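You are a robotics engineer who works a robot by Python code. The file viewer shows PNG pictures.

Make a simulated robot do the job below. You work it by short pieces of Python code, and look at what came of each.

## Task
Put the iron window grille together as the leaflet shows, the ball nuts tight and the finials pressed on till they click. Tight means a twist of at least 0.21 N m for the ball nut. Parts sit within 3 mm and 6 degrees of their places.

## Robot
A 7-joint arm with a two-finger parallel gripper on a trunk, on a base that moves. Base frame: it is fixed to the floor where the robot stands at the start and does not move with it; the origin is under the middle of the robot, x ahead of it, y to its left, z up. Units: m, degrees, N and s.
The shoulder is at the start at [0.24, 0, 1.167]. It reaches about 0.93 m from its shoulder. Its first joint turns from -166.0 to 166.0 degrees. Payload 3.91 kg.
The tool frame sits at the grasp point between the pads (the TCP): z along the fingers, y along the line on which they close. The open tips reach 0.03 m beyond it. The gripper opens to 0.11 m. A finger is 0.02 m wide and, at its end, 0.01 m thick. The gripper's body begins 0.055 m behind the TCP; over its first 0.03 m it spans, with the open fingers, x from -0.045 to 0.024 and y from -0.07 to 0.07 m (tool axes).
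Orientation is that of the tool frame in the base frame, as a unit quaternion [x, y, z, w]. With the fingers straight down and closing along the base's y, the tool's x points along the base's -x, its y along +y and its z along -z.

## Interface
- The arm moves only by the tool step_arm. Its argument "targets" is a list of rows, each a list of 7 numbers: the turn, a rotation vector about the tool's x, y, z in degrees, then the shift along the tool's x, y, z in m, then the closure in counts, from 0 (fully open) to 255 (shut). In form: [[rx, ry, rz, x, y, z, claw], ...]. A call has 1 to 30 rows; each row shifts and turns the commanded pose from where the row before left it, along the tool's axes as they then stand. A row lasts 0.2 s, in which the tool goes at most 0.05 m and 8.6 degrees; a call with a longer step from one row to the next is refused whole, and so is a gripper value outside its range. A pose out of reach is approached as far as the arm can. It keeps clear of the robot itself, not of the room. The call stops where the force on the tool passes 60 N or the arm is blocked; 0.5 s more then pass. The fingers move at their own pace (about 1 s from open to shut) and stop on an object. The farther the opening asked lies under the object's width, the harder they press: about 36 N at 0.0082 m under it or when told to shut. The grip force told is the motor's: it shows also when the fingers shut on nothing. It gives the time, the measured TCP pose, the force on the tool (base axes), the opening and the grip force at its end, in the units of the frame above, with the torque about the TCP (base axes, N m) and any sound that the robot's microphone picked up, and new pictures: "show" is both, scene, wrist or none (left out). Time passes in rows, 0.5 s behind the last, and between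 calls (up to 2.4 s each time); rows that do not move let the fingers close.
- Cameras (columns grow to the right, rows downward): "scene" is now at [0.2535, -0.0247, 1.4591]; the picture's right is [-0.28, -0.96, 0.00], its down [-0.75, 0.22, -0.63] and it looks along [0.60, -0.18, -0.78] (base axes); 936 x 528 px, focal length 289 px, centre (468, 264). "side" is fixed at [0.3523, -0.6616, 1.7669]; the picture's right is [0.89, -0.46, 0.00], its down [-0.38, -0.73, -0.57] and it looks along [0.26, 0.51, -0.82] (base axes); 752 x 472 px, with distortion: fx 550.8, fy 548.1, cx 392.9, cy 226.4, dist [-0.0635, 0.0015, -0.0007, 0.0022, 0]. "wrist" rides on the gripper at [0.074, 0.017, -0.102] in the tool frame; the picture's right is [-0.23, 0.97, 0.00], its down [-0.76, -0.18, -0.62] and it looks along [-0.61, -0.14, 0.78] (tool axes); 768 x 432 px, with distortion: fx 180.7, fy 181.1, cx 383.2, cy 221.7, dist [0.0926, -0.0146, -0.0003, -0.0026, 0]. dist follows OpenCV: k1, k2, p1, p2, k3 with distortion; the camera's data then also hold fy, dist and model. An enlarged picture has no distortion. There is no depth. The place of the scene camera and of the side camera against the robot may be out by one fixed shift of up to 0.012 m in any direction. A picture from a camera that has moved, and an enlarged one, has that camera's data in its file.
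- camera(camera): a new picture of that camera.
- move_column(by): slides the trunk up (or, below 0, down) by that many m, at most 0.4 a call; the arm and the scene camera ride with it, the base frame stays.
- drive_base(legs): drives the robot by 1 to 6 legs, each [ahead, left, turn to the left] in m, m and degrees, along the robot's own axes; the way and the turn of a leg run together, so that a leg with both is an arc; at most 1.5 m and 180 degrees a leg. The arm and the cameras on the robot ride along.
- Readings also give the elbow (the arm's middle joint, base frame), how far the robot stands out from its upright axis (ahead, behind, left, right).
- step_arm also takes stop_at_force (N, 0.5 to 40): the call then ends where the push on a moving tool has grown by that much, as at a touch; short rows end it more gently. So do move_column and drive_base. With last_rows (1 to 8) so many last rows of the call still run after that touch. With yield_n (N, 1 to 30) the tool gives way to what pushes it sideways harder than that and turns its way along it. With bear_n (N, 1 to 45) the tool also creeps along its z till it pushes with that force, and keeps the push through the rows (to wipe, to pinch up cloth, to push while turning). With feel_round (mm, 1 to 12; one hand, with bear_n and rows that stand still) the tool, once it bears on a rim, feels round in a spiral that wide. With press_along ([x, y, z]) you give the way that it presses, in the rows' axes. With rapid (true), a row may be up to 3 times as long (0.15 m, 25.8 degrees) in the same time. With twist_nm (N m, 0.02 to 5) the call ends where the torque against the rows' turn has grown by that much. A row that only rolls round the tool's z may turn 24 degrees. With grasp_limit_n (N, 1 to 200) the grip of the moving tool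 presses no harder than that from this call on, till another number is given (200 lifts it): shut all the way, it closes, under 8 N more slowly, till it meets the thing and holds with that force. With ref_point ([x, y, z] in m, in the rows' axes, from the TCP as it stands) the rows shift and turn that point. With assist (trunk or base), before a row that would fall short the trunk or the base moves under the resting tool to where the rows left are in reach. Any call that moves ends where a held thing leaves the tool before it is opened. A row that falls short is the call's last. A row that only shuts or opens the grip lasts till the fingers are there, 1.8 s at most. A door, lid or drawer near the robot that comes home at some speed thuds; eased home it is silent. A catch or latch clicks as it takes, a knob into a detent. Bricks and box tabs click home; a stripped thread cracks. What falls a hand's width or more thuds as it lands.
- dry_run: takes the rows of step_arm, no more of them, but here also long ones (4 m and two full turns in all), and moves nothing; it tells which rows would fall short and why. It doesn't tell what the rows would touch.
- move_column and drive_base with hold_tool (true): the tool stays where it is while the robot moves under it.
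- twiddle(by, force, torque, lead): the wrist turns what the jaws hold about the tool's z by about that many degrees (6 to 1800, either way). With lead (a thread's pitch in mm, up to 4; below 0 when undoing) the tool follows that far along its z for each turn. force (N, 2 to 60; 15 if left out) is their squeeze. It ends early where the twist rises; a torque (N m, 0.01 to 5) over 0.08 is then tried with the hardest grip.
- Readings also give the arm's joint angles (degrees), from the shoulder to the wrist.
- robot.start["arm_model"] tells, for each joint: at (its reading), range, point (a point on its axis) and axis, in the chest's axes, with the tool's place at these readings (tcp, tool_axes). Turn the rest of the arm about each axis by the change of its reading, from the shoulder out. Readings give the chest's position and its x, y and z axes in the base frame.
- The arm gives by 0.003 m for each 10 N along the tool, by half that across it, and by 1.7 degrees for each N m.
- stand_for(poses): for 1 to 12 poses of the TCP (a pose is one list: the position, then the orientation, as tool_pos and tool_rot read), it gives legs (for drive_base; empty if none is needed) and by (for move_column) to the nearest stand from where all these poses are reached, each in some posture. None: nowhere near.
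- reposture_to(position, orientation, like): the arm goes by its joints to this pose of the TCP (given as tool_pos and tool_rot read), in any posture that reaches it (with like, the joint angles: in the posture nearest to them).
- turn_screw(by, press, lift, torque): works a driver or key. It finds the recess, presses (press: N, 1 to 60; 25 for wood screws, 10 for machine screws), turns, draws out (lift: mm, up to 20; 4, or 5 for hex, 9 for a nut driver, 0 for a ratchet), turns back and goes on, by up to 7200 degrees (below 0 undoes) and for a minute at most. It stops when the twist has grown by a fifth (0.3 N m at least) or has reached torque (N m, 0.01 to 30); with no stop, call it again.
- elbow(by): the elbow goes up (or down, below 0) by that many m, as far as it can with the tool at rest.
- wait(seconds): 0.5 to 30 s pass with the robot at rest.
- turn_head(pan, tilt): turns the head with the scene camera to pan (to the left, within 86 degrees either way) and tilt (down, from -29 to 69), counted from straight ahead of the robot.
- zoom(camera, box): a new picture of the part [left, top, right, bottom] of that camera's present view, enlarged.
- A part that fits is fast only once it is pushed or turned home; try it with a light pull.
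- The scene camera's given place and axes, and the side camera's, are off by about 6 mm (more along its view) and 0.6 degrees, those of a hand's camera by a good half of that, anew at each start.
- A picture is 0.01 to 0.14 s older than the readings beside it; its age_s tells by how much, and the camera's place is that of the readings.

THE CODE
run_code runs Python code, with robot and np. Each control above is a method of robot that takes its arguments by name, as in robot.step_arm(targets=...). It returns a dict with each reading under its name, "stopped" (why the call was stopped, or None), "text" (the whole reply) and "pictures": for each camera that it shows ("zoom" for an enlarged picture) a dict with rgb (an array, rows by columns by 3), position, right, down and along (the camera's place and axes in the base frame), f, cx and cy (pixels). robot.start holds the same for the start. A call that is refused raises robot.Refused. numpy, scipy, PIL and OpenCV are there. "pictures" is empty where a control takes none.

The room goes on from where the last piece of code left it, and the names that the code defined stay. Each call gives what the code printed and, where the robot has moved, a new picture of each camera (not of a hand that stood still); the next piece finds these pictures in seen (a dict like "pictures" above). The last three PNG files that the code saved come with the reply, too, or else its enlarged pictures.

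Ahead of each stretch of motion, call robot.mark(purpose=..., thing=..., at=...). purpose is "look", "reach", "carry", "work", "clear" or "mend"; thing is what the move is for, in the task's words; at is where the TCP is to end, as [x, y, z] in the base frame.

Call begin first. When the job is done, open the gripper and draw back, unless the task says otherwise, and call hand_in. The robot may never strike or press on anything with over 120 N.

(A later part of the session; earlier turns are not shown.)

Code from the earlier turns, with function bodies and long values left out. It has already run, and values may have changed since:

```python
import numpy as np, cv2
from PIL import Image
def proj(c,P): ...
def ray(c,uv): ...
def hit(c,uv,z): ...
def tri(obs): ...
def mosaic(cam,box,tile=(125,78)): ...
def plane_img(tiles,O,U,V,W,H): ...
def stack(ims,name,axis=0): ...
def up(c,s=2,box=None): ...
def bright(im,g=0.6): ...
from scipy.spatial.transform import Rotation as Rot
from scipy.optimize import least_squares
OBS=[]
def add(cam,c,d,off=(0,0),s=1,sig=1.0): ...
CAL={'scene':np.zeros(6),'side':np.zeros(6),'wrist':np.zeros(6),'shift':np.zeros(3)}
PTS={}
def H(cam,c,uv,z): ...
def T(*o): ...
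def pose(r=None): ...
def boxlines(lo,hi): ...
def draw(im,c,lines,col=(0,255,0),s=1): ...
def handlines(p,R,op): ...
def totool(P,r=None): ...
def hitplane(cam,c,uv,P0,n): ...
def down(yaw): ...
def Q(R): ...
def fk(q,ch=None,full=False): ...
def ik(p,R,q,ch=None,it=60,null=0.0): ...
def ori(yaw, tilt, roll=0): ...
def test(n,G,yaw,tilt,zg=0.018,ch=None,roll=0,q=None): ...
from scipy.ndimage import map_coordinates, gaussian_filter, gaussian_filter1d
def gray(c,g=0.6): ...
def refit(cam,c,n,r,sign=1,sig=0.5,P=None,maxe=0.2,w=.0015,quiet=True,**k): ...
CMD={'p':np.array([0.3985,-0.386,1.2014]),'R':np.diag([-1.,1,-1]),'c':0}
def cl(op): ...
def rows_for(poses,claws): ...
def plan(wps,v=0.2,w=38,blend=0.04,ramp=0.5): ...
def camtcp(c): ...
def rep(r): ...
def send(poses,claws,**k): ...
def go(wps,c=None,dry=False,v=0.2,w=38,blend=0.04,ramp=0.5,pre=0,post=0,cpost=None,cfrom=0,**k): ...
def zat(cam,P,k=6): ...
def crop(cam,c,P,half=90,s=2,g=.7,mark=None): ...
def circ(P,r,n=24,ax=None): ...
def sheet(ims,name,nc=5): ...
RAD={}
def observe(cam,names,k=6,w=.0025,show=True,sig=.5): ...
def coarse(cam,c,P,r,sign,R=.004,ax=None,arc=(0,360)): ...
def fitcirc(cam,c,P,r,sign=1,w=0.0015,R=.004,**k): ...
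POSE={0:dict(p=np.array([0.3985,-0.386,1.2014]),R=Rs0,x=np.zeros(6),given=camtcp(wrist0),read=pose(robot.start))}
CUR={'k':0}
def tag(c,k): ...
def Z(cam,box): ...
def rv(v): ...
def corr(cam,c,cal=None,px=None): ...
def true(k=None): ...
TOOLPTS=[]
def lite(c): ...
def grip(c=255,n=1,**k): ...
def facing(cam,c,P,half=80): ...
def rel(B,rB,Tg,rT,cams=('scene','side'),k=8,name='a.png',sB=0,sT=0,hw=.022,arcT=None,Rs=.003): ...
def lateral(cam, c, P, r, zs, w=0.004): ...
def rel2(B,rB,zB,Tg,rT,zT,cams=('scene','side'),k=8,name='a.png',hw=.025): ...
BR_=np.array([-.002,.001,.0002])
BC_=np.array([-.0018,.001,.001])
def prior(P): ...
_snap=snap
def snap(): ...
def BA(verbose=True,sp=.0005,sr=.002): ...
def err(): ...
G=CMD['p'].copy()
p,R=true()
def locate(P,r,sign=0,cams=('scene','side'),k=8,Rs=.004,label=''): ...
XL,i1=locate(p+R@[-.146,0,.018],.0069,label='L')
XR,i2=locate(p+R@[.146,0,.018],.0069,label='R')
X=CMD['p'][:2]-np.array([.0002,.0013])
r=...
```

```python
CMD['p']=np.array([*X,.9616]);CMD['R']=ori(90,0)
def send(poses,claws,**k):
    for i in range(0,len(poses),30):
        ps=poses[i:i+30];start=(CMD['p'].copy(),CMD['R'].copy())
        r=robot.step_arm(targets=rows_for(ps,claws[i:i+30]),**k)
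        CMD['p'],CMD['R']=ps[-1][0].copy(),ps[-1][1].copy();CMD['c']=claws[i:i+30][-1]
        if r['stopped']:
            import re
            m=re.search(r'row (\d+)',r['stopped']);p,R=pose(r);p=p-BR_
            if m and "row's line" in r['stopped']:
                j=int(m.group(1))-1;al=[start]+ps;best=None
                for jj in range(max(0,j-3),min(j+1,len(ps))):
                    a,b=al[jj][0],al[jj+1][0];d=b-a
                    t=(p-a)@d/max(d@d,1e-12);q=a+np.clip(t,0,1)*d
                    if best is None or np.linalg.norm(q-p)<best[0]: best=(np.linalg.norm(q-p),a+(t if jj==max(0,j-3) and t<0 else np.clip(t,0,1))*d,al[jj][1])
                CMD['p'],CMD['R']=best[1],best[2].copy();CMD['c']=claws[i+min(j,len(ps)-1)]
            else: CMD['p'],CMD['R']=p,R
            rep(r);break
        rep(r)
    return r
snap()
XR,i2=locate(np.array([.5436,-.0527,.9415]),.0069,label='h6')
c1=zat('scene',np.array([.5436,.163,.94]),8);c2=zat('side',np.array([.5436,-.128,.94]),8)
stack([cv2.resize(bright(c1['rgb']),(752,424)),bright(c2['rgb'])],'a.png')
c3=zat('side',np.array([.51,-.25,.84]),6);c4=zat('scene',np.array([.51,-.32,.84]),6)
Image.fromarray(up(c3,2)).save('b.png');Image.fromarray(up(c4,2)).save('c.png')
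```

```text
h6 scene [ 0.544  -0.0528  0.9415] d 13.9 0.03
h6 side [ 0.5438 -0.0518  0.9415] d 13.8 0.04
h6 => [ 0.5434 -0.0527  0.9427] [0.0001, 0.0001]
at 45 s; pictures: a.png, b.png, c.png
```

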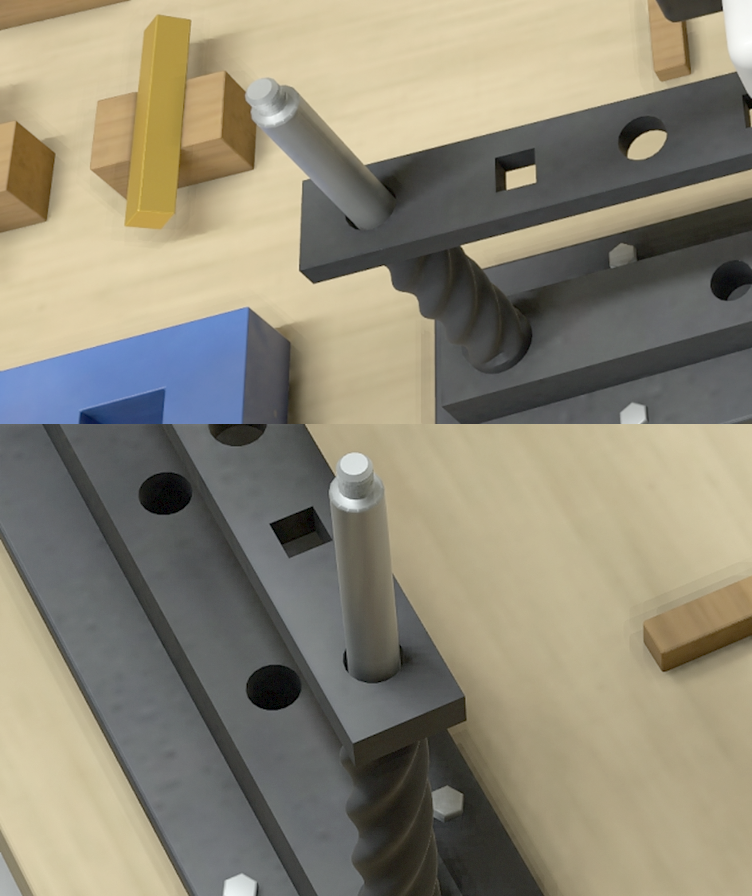

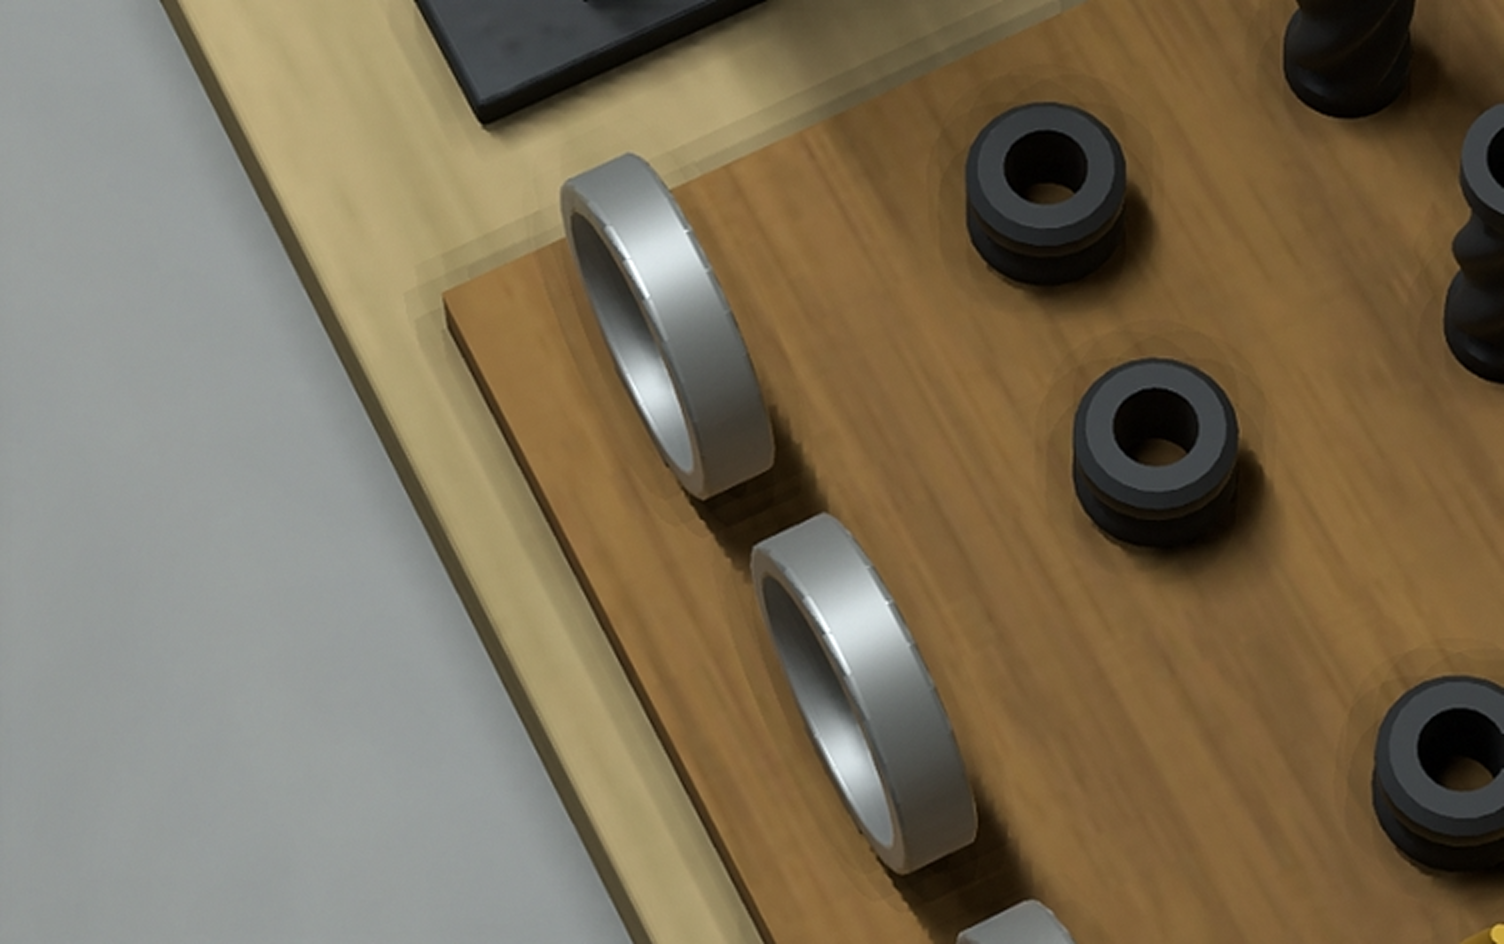

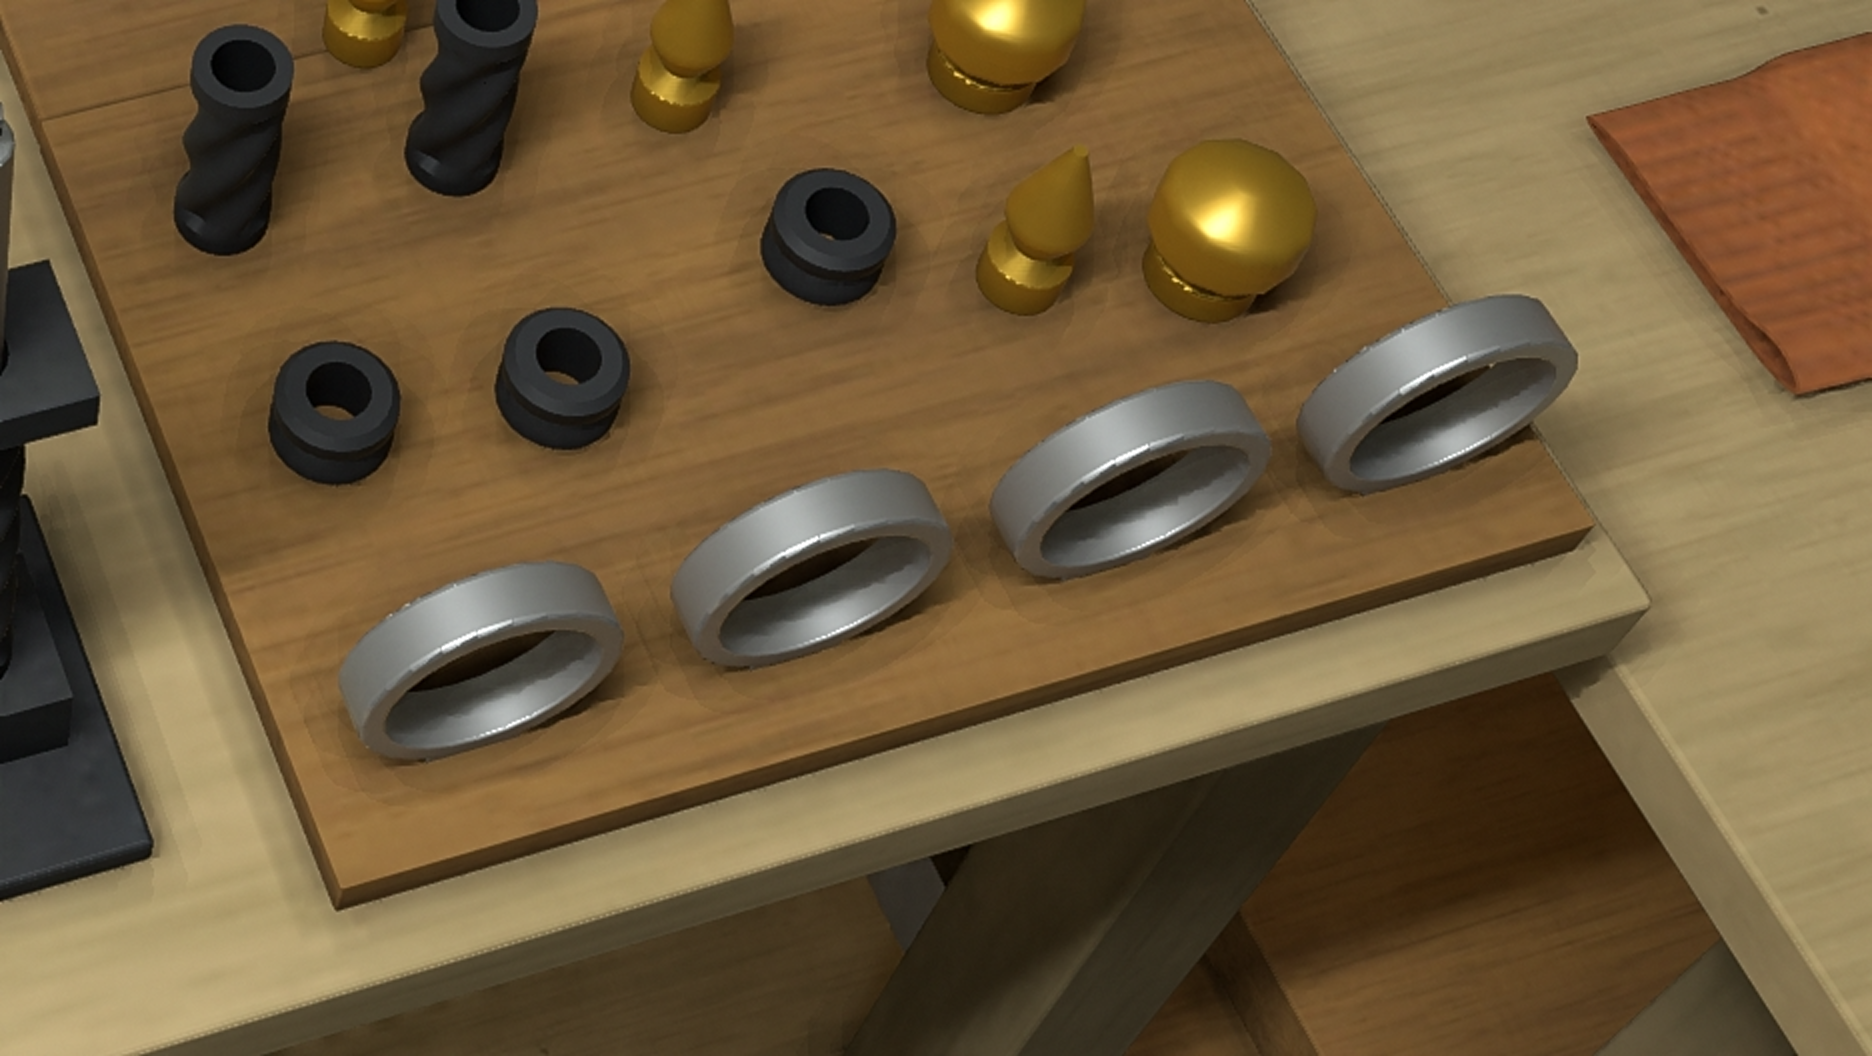

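```python
ey_,ez_,ex_=np.array([0,1.,0]),np.array([0,0,1.]),np.array([1.,0,0])
def edgefit(views,model,x0,scale,iters=((.0012,),(.0007,),(.0004,)),verbose=True,cap=None):
    # model(x,camdict)-> points(N,3), tangents(N,3). Search edges across the tangent in each picture, then least squares.
    x=np.array(x0,float);scale=np.array(scale,float)
    for (w,) in iters:
        D=[]
        for cam,c in views:
            cc=corr(cam,c);P,Tn=model(x,cc);uv=proj(cc,P);t=proj(cc,P+Tn*1e-4)-uv;t/=np.linalg.norm(t,axis=1)[:,None];n=np.c_[-t[:,1],t[:,0]]
            ppm=c['f']/((P-cc['position'])@cc['along']);s=np.linspace(-1,1,41)[None]*(w*ppm)[:,None]
            X=uv[:,None]+s[...,None]*n[:,None]-.5
            if '_b' not in c: c['_b']=gaussian_filter(bright(c['rgb'],.6).astype(float),(.7,.7,0))
            I=np.stack([map_coordinates(c['_b'][...,k],[X[...,1],X[...,0]],order=1,mode='nearest') for k in range(3)])
            g=np.linalg.norm(gaussian_filter1d(I,1.2,axis=2,order=1),axis=0);k=g[:,1:-1].argmax(1)+1;i=np.arange(len(P))
            h_,w_=c['rgb'].shape[:2];ins=(uv[:,0]>3)&(uv[:,0]<w_-3)&(uv[:,1]>3)&(uv[:,1]<h_-3)
            ok=ins&(g[i,k]>.2*np.percentile(g[i,k],70))
            D.append((cc,uv+s[i,k][:,None]*n,n,ppm,ok))
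        xs=x.copy()
        def res(d):
            return np.concatenate([(((proj(cc,model(xs+d*scale,cc)[0])-t)*n).sum(1)/ppm*1e4)[ok] for cc,t,n,ppm,ok in D]+[d*.3])
        f=least_squares(res,np.zeros(len(x)),loss='cauchy',f_scale=1.0,diff_step=None,x_scale=1);x=xs+f.x*scale
    e=np.median(np.abs(f.fun[:-len(x)]))/10
    if verbose: print('fit',x,'med %.2f mm'%e,len(f.fun))
    return x
def showfit(views,model,x,P,hw,size=420,g=.7):
    ims=[]
    for cam,c in views:
        cc=corr(cam,c);Pm,Tn=model(x,cc);half=int(c['f']*hw/((P-cc['position'])@cc['along']));s=max(1,int(np.ceil(size/2/half)))
        ims.append(cv2.resize(crop(cam,c,P,half,s,g,mark=[(a-t*.0004,a+t*.0004) for a,t in zip(Pm,Tn)]),(size,size),interpolation=cv2.INTER_AREA))
    return ims
def ringmodel(x,cc,free=True):
    C=x[:3];Ro,Ri,W=x[3:6];P=[];Tn=[];d=cc['position']-C;a0=np.arctan2(d[2],d[1]);sx=np.sign(d[0])
    def arc(xx,r,a,b,n):
        t=np.linspace(a,b,n);P.append(C+xx*ex_+r*(np.cos(t)[:,None]*ey_+np.sin(t)[:,None]*ez_));Tn.append(-np.sin(t)[:,None]*ey_+np.cos(t)[:,None]*ez_)
    a0=np.round(a0,1)
    arc(-sx*(W/2-.0005),Ro,a0-1.3,a0+1.3,30);arc(sx*(W/2-.0003),Ro-.0003,a0+1.7,a0+2*np.pi-1.7,30);arc(sx*W/2,Ri,a0-1.2,a0+1.2,24)
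    for s in (1,-1):
        t=a0+s*np.pi/2
    return np.concatenate(P),np.concatenate(Tn)
snap()
g0=T(('side',c3,(632/2,335/2)),('scene',c4,(495/2,683/2)));print(g0)
RING=[];ims=[]
for i in range(4):
    C=np.array([.512,g0[0][1]-.066*i,.8135+.0275]) if i else np.array([g0[0][0]+.006,g0[0][1],g0[0][2]])
    if i: C=np.array([RING[0][0],RING[-1][1]-(.068 if i==1 else RING[0][1]-RING[1][1]),RING[0][2]])
    V=[(cam,zat(cam,C,8)) for cam in('side','scene')]
    x=edgefit(V,ringmodel,np.r_[C,.027,.0225,.012],[.001]*6,iters=((.003,),(.002,),(.001,),(.0005,)));RING.append(x);ims+=showfit(V,ringmodel,x,x[:3],.04,360)
sheet(ims,'a.png',4)
```

```text
(array([ 0.5027, -0.2227,  0.8432]), [0.0001, 0.0001])
fit [ 0.5087 -0.2227  0.8404  0.0267  0.0221  0.0124] med 0.09 mm 171
fit [ 0.5086 -0.2917  0.8405  0.0266  0.0222  0.0124] med 0.09 mm 174
fit [ 0.5085 -0.3607  0.8405  0.0267  0.0222  0.0123] med 0.09 mm 173
fit [ 0.5085 -0.4297  0.8405  0.0267  0.0222  0.0123] med 0.08 mm 173
at 45 s; pictures: a.png
```

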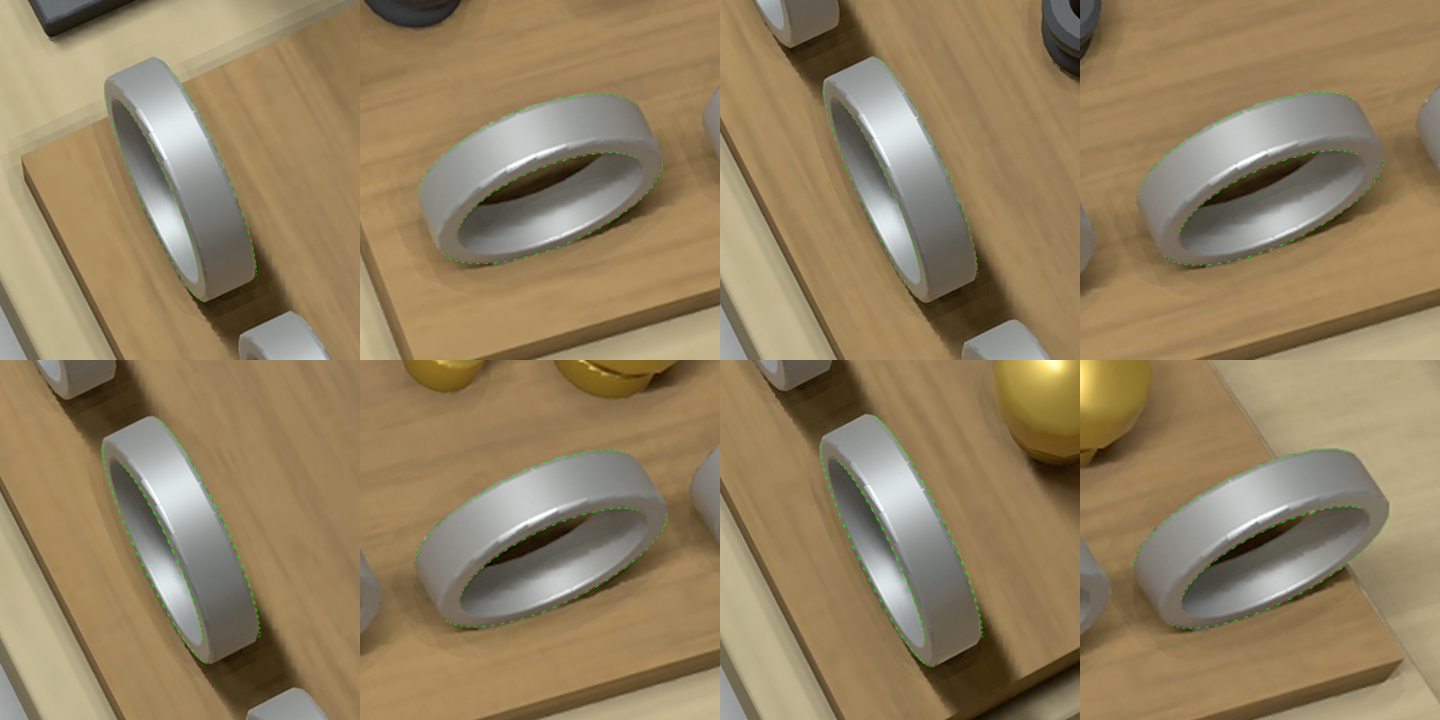

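```python
robot.mark(purpose='clear',thing='middle rail',at=[.5436,.0173,1.06])
X=CMD['p'][:2].copy()
grip(cl(.042))
C=RING[0][:3]
robot.mark(purpose='reach',thing='first ring',at=[C[0],C[1],.8755])
r=go([(*X,1.075),(.512,-.21,1.075),(C[0],C[1],.99),(C[0],C[1],.91)],c=cl(.034),cfrom=.6,blend=[.06,.05,.02],v=[.18,.2,.18,.12])
for n,y in dict(m2=.0873,m4=.0173,m6=-.0527).items(): PTS[n]=np.array([.5436,y,.9416]);RAD[n]=(.0069,0)
snap();ims=observe('wrist','K1 K2 S1 S2',sig=.7)+observe('side','m2 m4 m6');BA(False);print(err(),POSE[CUR['k']]['x'][3:])
V=[('wrist',zat('wrist',C,4))];x=edgefit(V,ringmodel,RING[0],[.001,.001,1e-5,1e-5,1e-5,1e-5],iters=((.002,),(.001,),(.0005,)))
sheet(ims+showfit(V,ringmodel,x,C,.04,180),'a.png',8)
Image.fromarray(bright(V[0][1]['rgb'])).save('b.png')
```

```text
t 46.4 stop None | pos [0.5413 0.0168 0.9604] -cmd mm [-2.1  1.3 -1.2] rot [0.   0.16 0.08] F [0.7, -0.2, -0.2] M [-0.03, -0.03, 0.0] op 0.0421 0.0 q [-73.5, 101.3, 94.7, 141.7, 86.5, 78.3, 22.6] chest [0.1393, 0.0008, 1.1677]
   > mean force: [0.12, -0.03, -1.29]
   > joints allow a turn about the tool's z of: [150.0, -190.0]
t 50.2 stop None | pos [ 0.5077 -0.2223  0.9102] -cmd mm [-1.   0.4  0.2] rot [0.   0.16 0.08] F [1.0, -0.8, -0.3] M [-0.02, -0.04, 0.0] op 0.0336 0.0 q [-24.9, 98.0, 102.9, 132.9, 92.8, 75.2, -17.4] chest [0.1398, -0.0002, 1.1675]
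   > joints allow a turn about the tool's z of: [190.0, -150.0]
m6 side [ 0.5416 -0.0507  0.9416] d 15.10 0.162 REJECTED
[ 0.0008 -0.001   0.0003] [0.0016 0.0023 0.0012]
fit [ 0.5088 -0.2229  0.8404  0.0267  0.0221  0.0123] med 0.08 mm 89
at 50 s; pictures: scene, wrist, side, a.png, b.png
```

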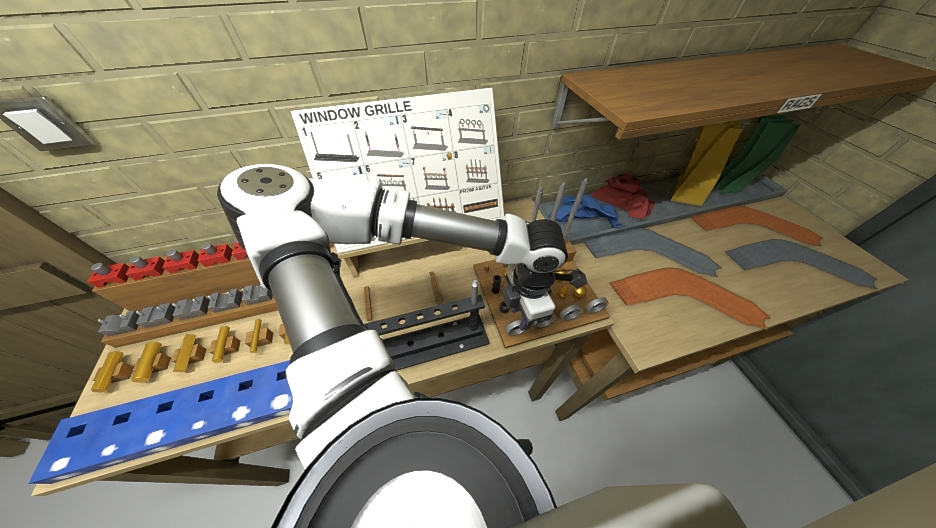

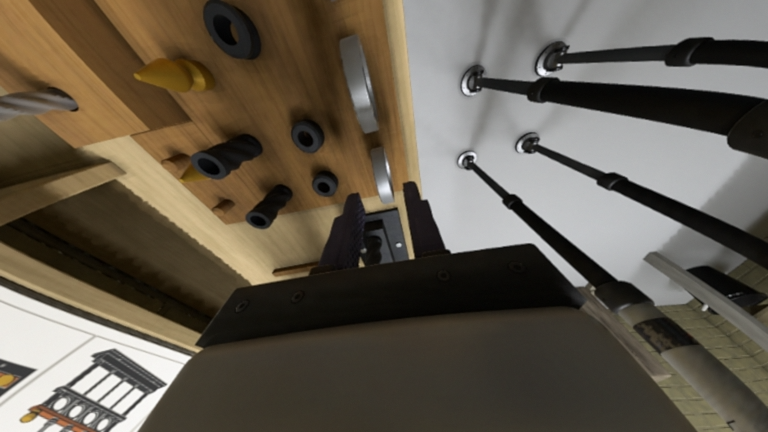

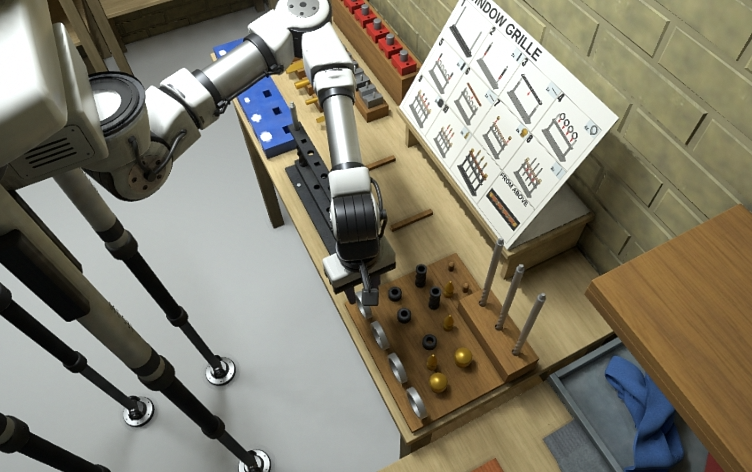

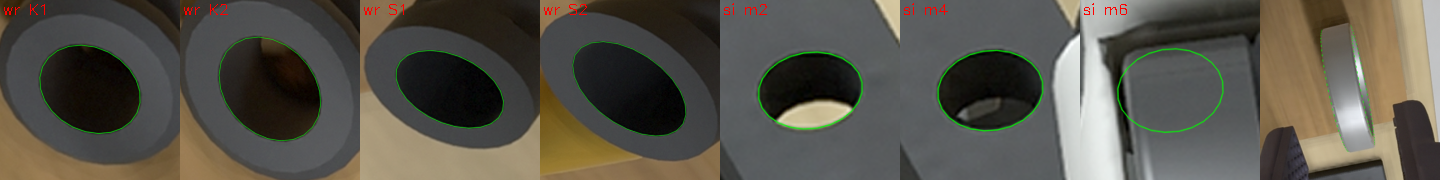

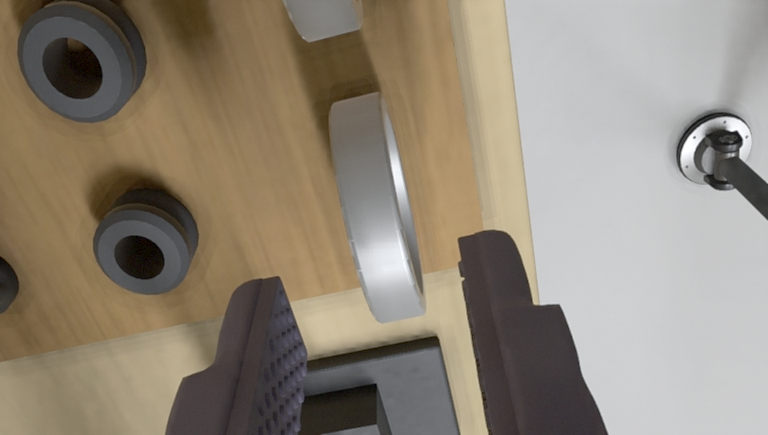

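```python
print(PTS['m2'],PTS['m4'])
def pick(P,v=.07,lo=.005,hi=.04,**k):
    G=np.array(P)-err()
    r=go([(G[0],G[1],(G[2]+CMD['p'][2])/2+.005),G],v=v,post=1,cpost=255,blend=.005,**k)
    assert not r['stopped'] and lo<r['opening']<hi,'grasp?'
    return G
G=pick((.5087,-.2228,.874),lo=.009,hi=.014)
snap();observe('wrist','K1 K2 S1 S2',sig=.7,show=False);BA(False);p,R=true();print('ring in tool',R.T@(RING[0][:3]-p))
Q1=np.array([.5436,.1223,.9416])
robot.mark(purpose='carry',thing='first ring',at=[Q1[0],Q1[1],1.002])
r=go([(G[0],G[1],.96),(.52,-.20,1.115),(.5436,.11,1.115),(Q1[0],Q1[1],1.06),(Q1[0],Q1[1],1.02)],blend=[.04,.06,.05,.02],v=[.13,.2,.2,.18,.1])
snap();p,R=true();print(err())
C=p+R@[0,0,.0335]
V=[(cam,zat(cam,C-[0,0,.015],k)) for cam,k in(('side',8),('scene',8),('wrist',4))]
for n,(cam,c) in zip('abc',V): Image.fromarray(up({'rgb':bright(c['rgb'])},1.5)).save(n+'.png')
```

```text
[0.5436 0.0873 0.9416] [0.5436 0.0173 0.9416]
t 52.4 stop None | pos [ 0.5074 -0.2216  0.8732] -cmd mm [-0.5  0.2 -0.5] rot [-0.08  0.08  0.08] F [0.1, -0.3, 0.4] M [0.02, 0.01, -0.01] op 0.0114 35.8 q [-24.0, 95.2, 108.3, 131.8, 98.4, 72.9, -18.2] chest [0.1398, -0.0002, 1.1675]
   > joints allow a turn about the tool's z of: [190.0, -160.0]
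ring in tool [0.0008 0.001  0.0327]
t 57.1 stop None | pos [0.5414 0.1245 1.0205] -cmd mm [-2.2  2.2  0.5] rot [-0.08  0.08  0.08] F [0.2, 0.4, -1.3] M [-0.01, -0.01, -0.04] op 0.0114 36.3 q [-91.0, 94.2, 81.2, 136.7, 80.7, 93.0, 43.8] chest [0.1397, 0.0004, 1.1693]
   > joints allow a turn about the tool's z of: [130.0, -200.0]
[-0.0003  0.0006 -0.0001]
at 57 s; pictures: scene, wrist, side, a.png, b.png, c.png
```

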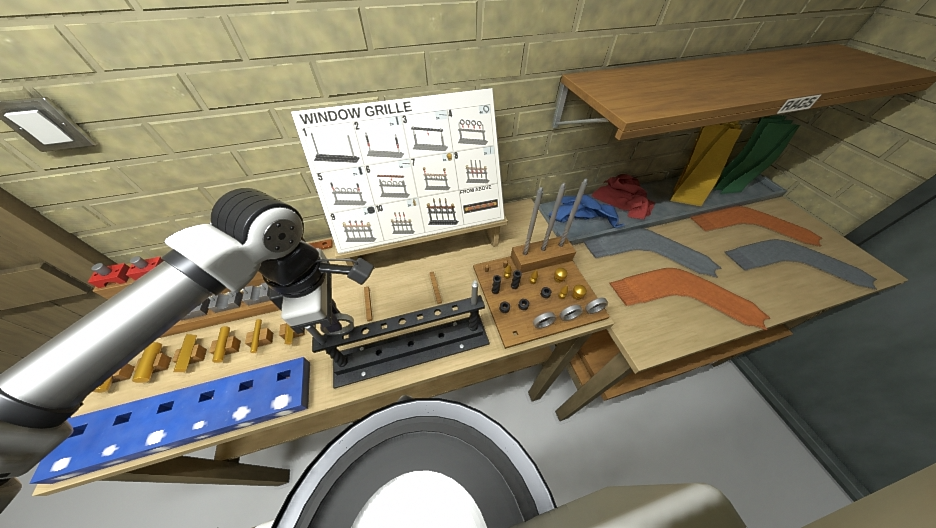

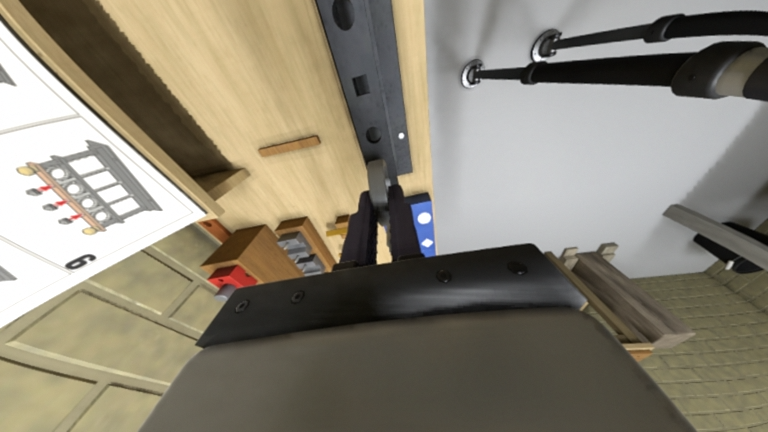

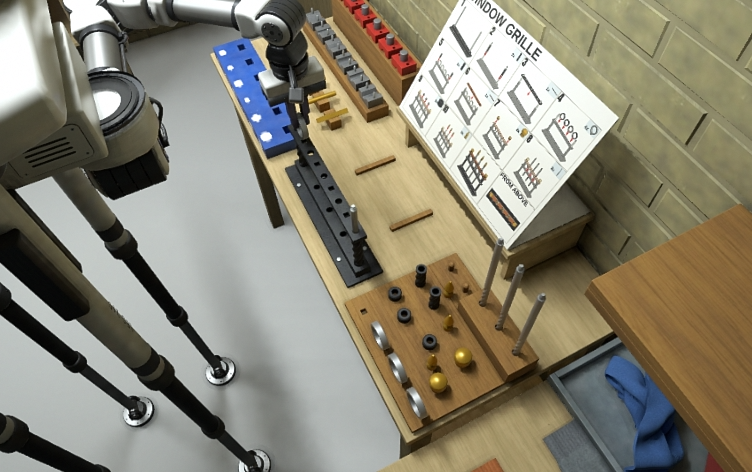

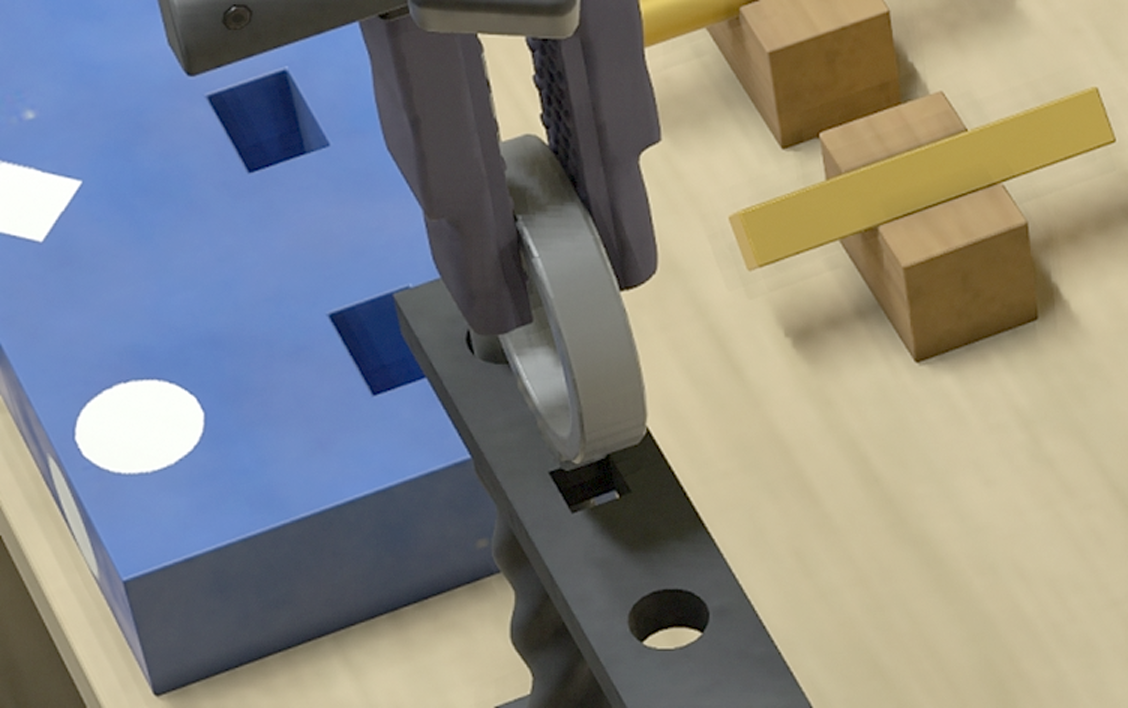

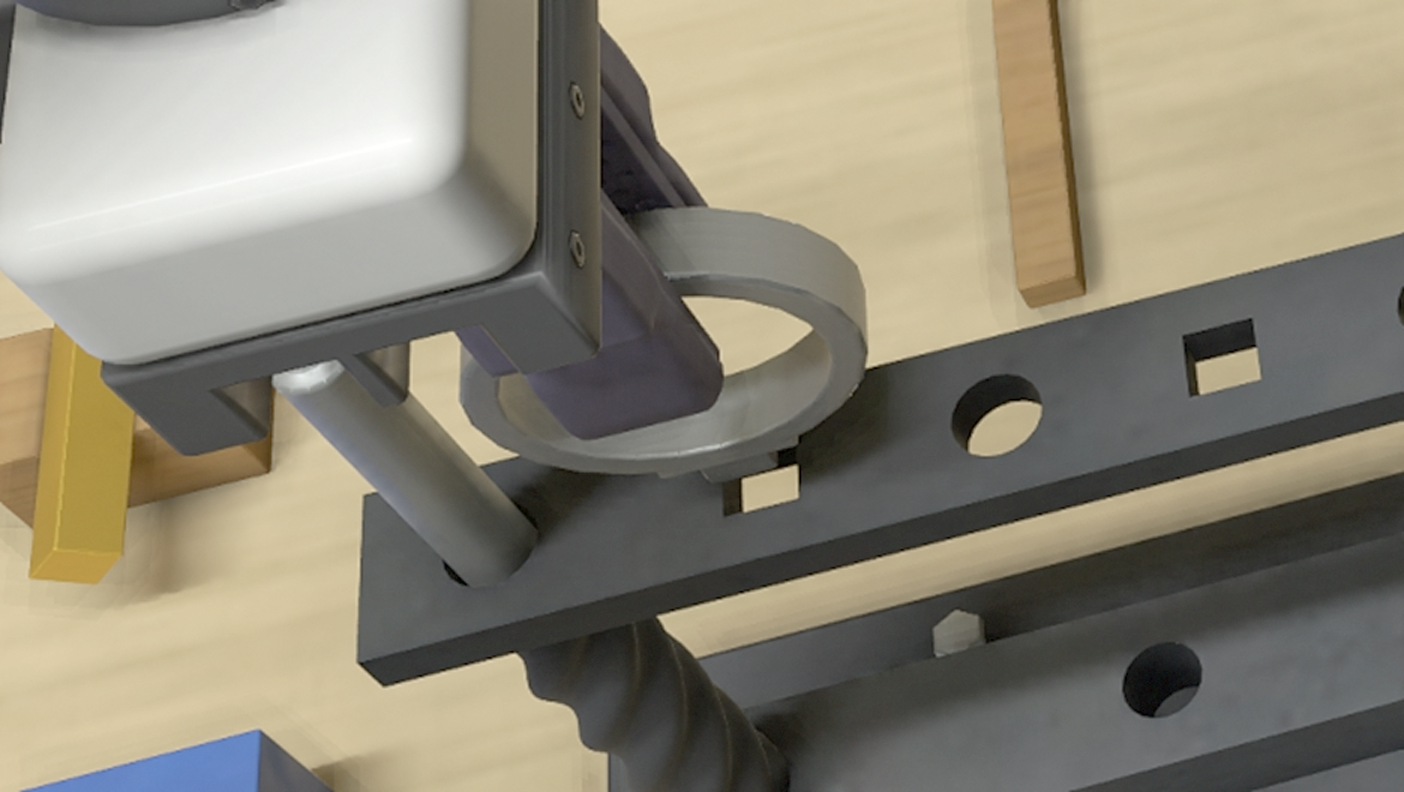

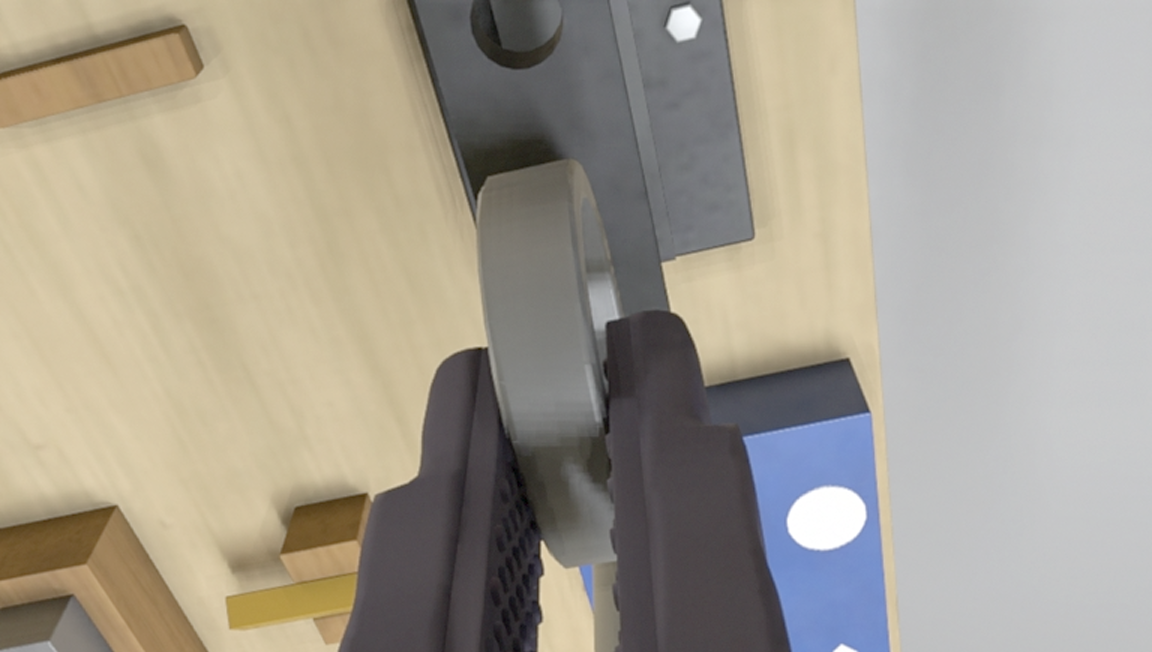

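```python
SCD={'d':np.zeros(3)}
_Z=Z
def Z(cam,box):
    c=_Z(cam,box)
    if cam=='scene': c['position']=c['position']+SCD['d']
    return c
def fixscene(names='b1 b2 b3 PR K1 K2 K3 S1 S2'):
    SCD['d']=np.zeros(3);O=[]
    for n in names.split():
        c=zat('scene',PTS[n],6);r_,sg=RAD[n];P,rf,e,uv=fitcirc('scene',c,PTS[n],r_,sg,R=.002,w=min(.001,r_*.4))
        if e<.12 and abs(rf-r_)<.0004 and np.linalg.norm(P-PTS[n])<.002: O.append((corr('scene',c),n,uv))
    f=least_squares(lambda d:np.concatenate([(proj(c,PTS[n]-d)-uv)/.5 for c,n,uv in O]+[d/.001]),np.zeros(3),loss='soft_l1',x_scale=.001)
    SCD['d']=f.x;print('scene shift',(f.x*1000).round(2),[o[1] for o in O],np.abs(f.fun[:-3]).max().round(1) if O else '')
fixscene()
def sqmodel(x,cc):
    C=x[:3];s=x[3]/2;P=[];Tn=[]
    for a,b in ((ex_,ey_),(ey_,ex_)):
        for sg in (1,-1):
            for t in np.linspace(-.8,.8,8): P.append(C+sg*s*a+t*s*b);Tn.append(b)
    return np.array(P),np.array(Tn)
ims=[];SQ={}
for i,y in ((2,.0523),(3,-.0177),(4,-.0877)):
    Cq=np.array([.5436,y,.9416]);V=[(cam,zat(cam,Cq,8)) for cam in('side','scene')]
    x=edgefit(V,sqmodel,np.r_[Cq,.0115],[.001]*4);SQ[i]=x;ims+=showfit(V,sqmodel,x,Cq,.012,240)
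for y in (.0873,.0173,-.0527): locate(np.array([.5436,y,.9416]),.0069)
V=[(cam,zat(cam,C-[0,0,.015],k)) for cam,k in(('side',8),('scene',8))]
x=edgefit(V,ringmodel,np.r_[C,RING[0][3:]],[.001]*3+[1e-5]*3,iters=((.002,),(.001,),(.0005,)))
sheet(ims,'a.png',6);sheet(showfit(V,ringmodel,x,C-[0,0,.01],.04,600),'b.png',2);print(R.T@(x[:3]-p))
```

```text
scene shift [-0.08  0.06  0.13] ['b1', 'b2', 'b3', 'PR', 'K1', 'K2', 'K3', 'S1', 'S2'] 0.3
fit [0.5436 0.0523 0.9412 0.0112] med 0.03 mm 68
fit [ 0.5436 -0.0177  0.9413  0.0111] med 0.04 mm 68
fit [ 0.5437 -0.0886  0.9414  0.0111] med 0.04 mm 68
 scene [0.5434 0.0873 0.9416] d 13.8 0.04
 side [0.5435 0.0871 0.9416] d 13.8 0.06
 => [0.5436 0.0873 0.9413] [0.0, 0.0]
 scene [0.5434 0.0173 0.9416] d 13.8 0.04
 side [0.5436 0.0171 0.9416] d 13.8 0.04
 => [0.5436 0.0174 0.9413] [0.0, 0.0]
 scene [ 0.5434 -0.0527  0.9416] d 13.9 0.03
 side [ 0.5436 -0.0528  0.9416] d 13.8 0.04
 => [ 0.5436 -0.0526  0.9414] [0.0001, 0.0001]
fit [0.5431 0.1222 0.9862 0.027  0.0223 0.0124] med 0.20 mm 127
[0.0007 0.0001 0.0336]
at 57 s; pictures: a.png, b.png
```

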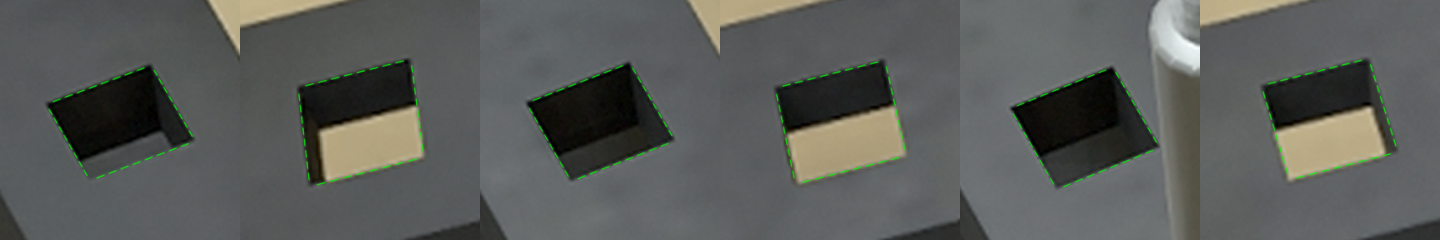

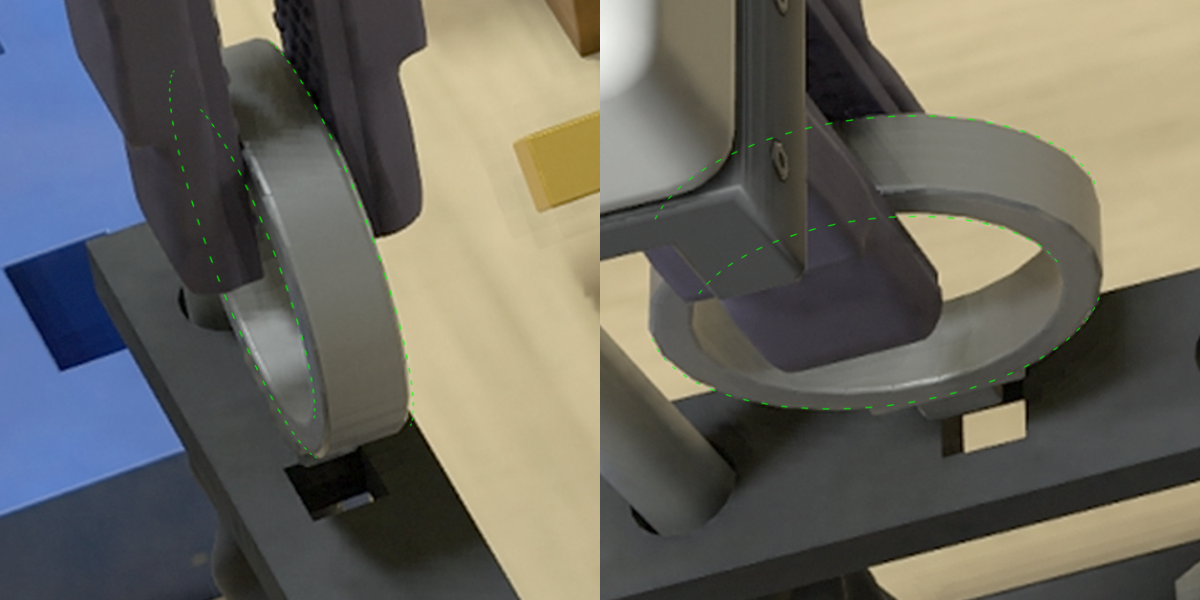

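```python
for n in ('m2','m4','m6'): PTS[n][2]=.9413
OBS[:]=[o for o in OBS if o[2] not in('m2','m4','m6')]
X=CMD['p'][:2]+np.array([.0005,.0011])
r=go([(*X,1.016),(*X,.999)],v=.02,ramp=.2,blend=.002,stop_at_force=4)
snap();p,R=true();C=p+R@[.0007,0,.0336];fixscene('b1 b2 b3 PR m2 m4 m6')
V=[(cam,zat(cam,C-[0,0,.015],k)) for cam,k in(('side',8),('scene',8))]
x=edgefit(V,ringmodel,np.r_[C,RING[0][3:]],[.001]*3+[1e-5]*3,iters=((.002,),(.001,),(.0005,)))
sheet(showfit(V,ringmodel,x,C-[0,0,.01],.04,500),'b.png',2)
```

```text
t 59.2 stop stopped in row 7: the force on the tool changed by as much as was asked; the commanded pose now lies on the row's line, as far along as the tool got | pos [0.5424 0.125  1.0023] -cmd mm [-1.7  1.6  0.2] rot [-0.08  0.08  0.08] F [0.5, -0.1, -0.7] M [-0.04, -0.02, 0.02] op 0.0114 36.0 q [-91.0, 93.1, 84.0, 136.9, 83.5, 91.8, 43.9] chest [0.1395, 0.0004, 1.1693]
   > joints allow a turn about the tool's z of: [120.0, -220.0]
   > stopped in row 7: the force on the tool changed by as much as was asked; the commanded pose now lies on the row's line, as far along as the tool got
scene shift [0.01 0.04 0.05] ['b1', 'b2', 'b3', 'PR', 'm2', 'm4', 'm6'] 0.3
fit [0.5443 0.1232 0.9686 0.0268 0.0227 0.0125] med 0.09 mm 115
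at 59 s; pictures: scene, wrist, side, b.png
```

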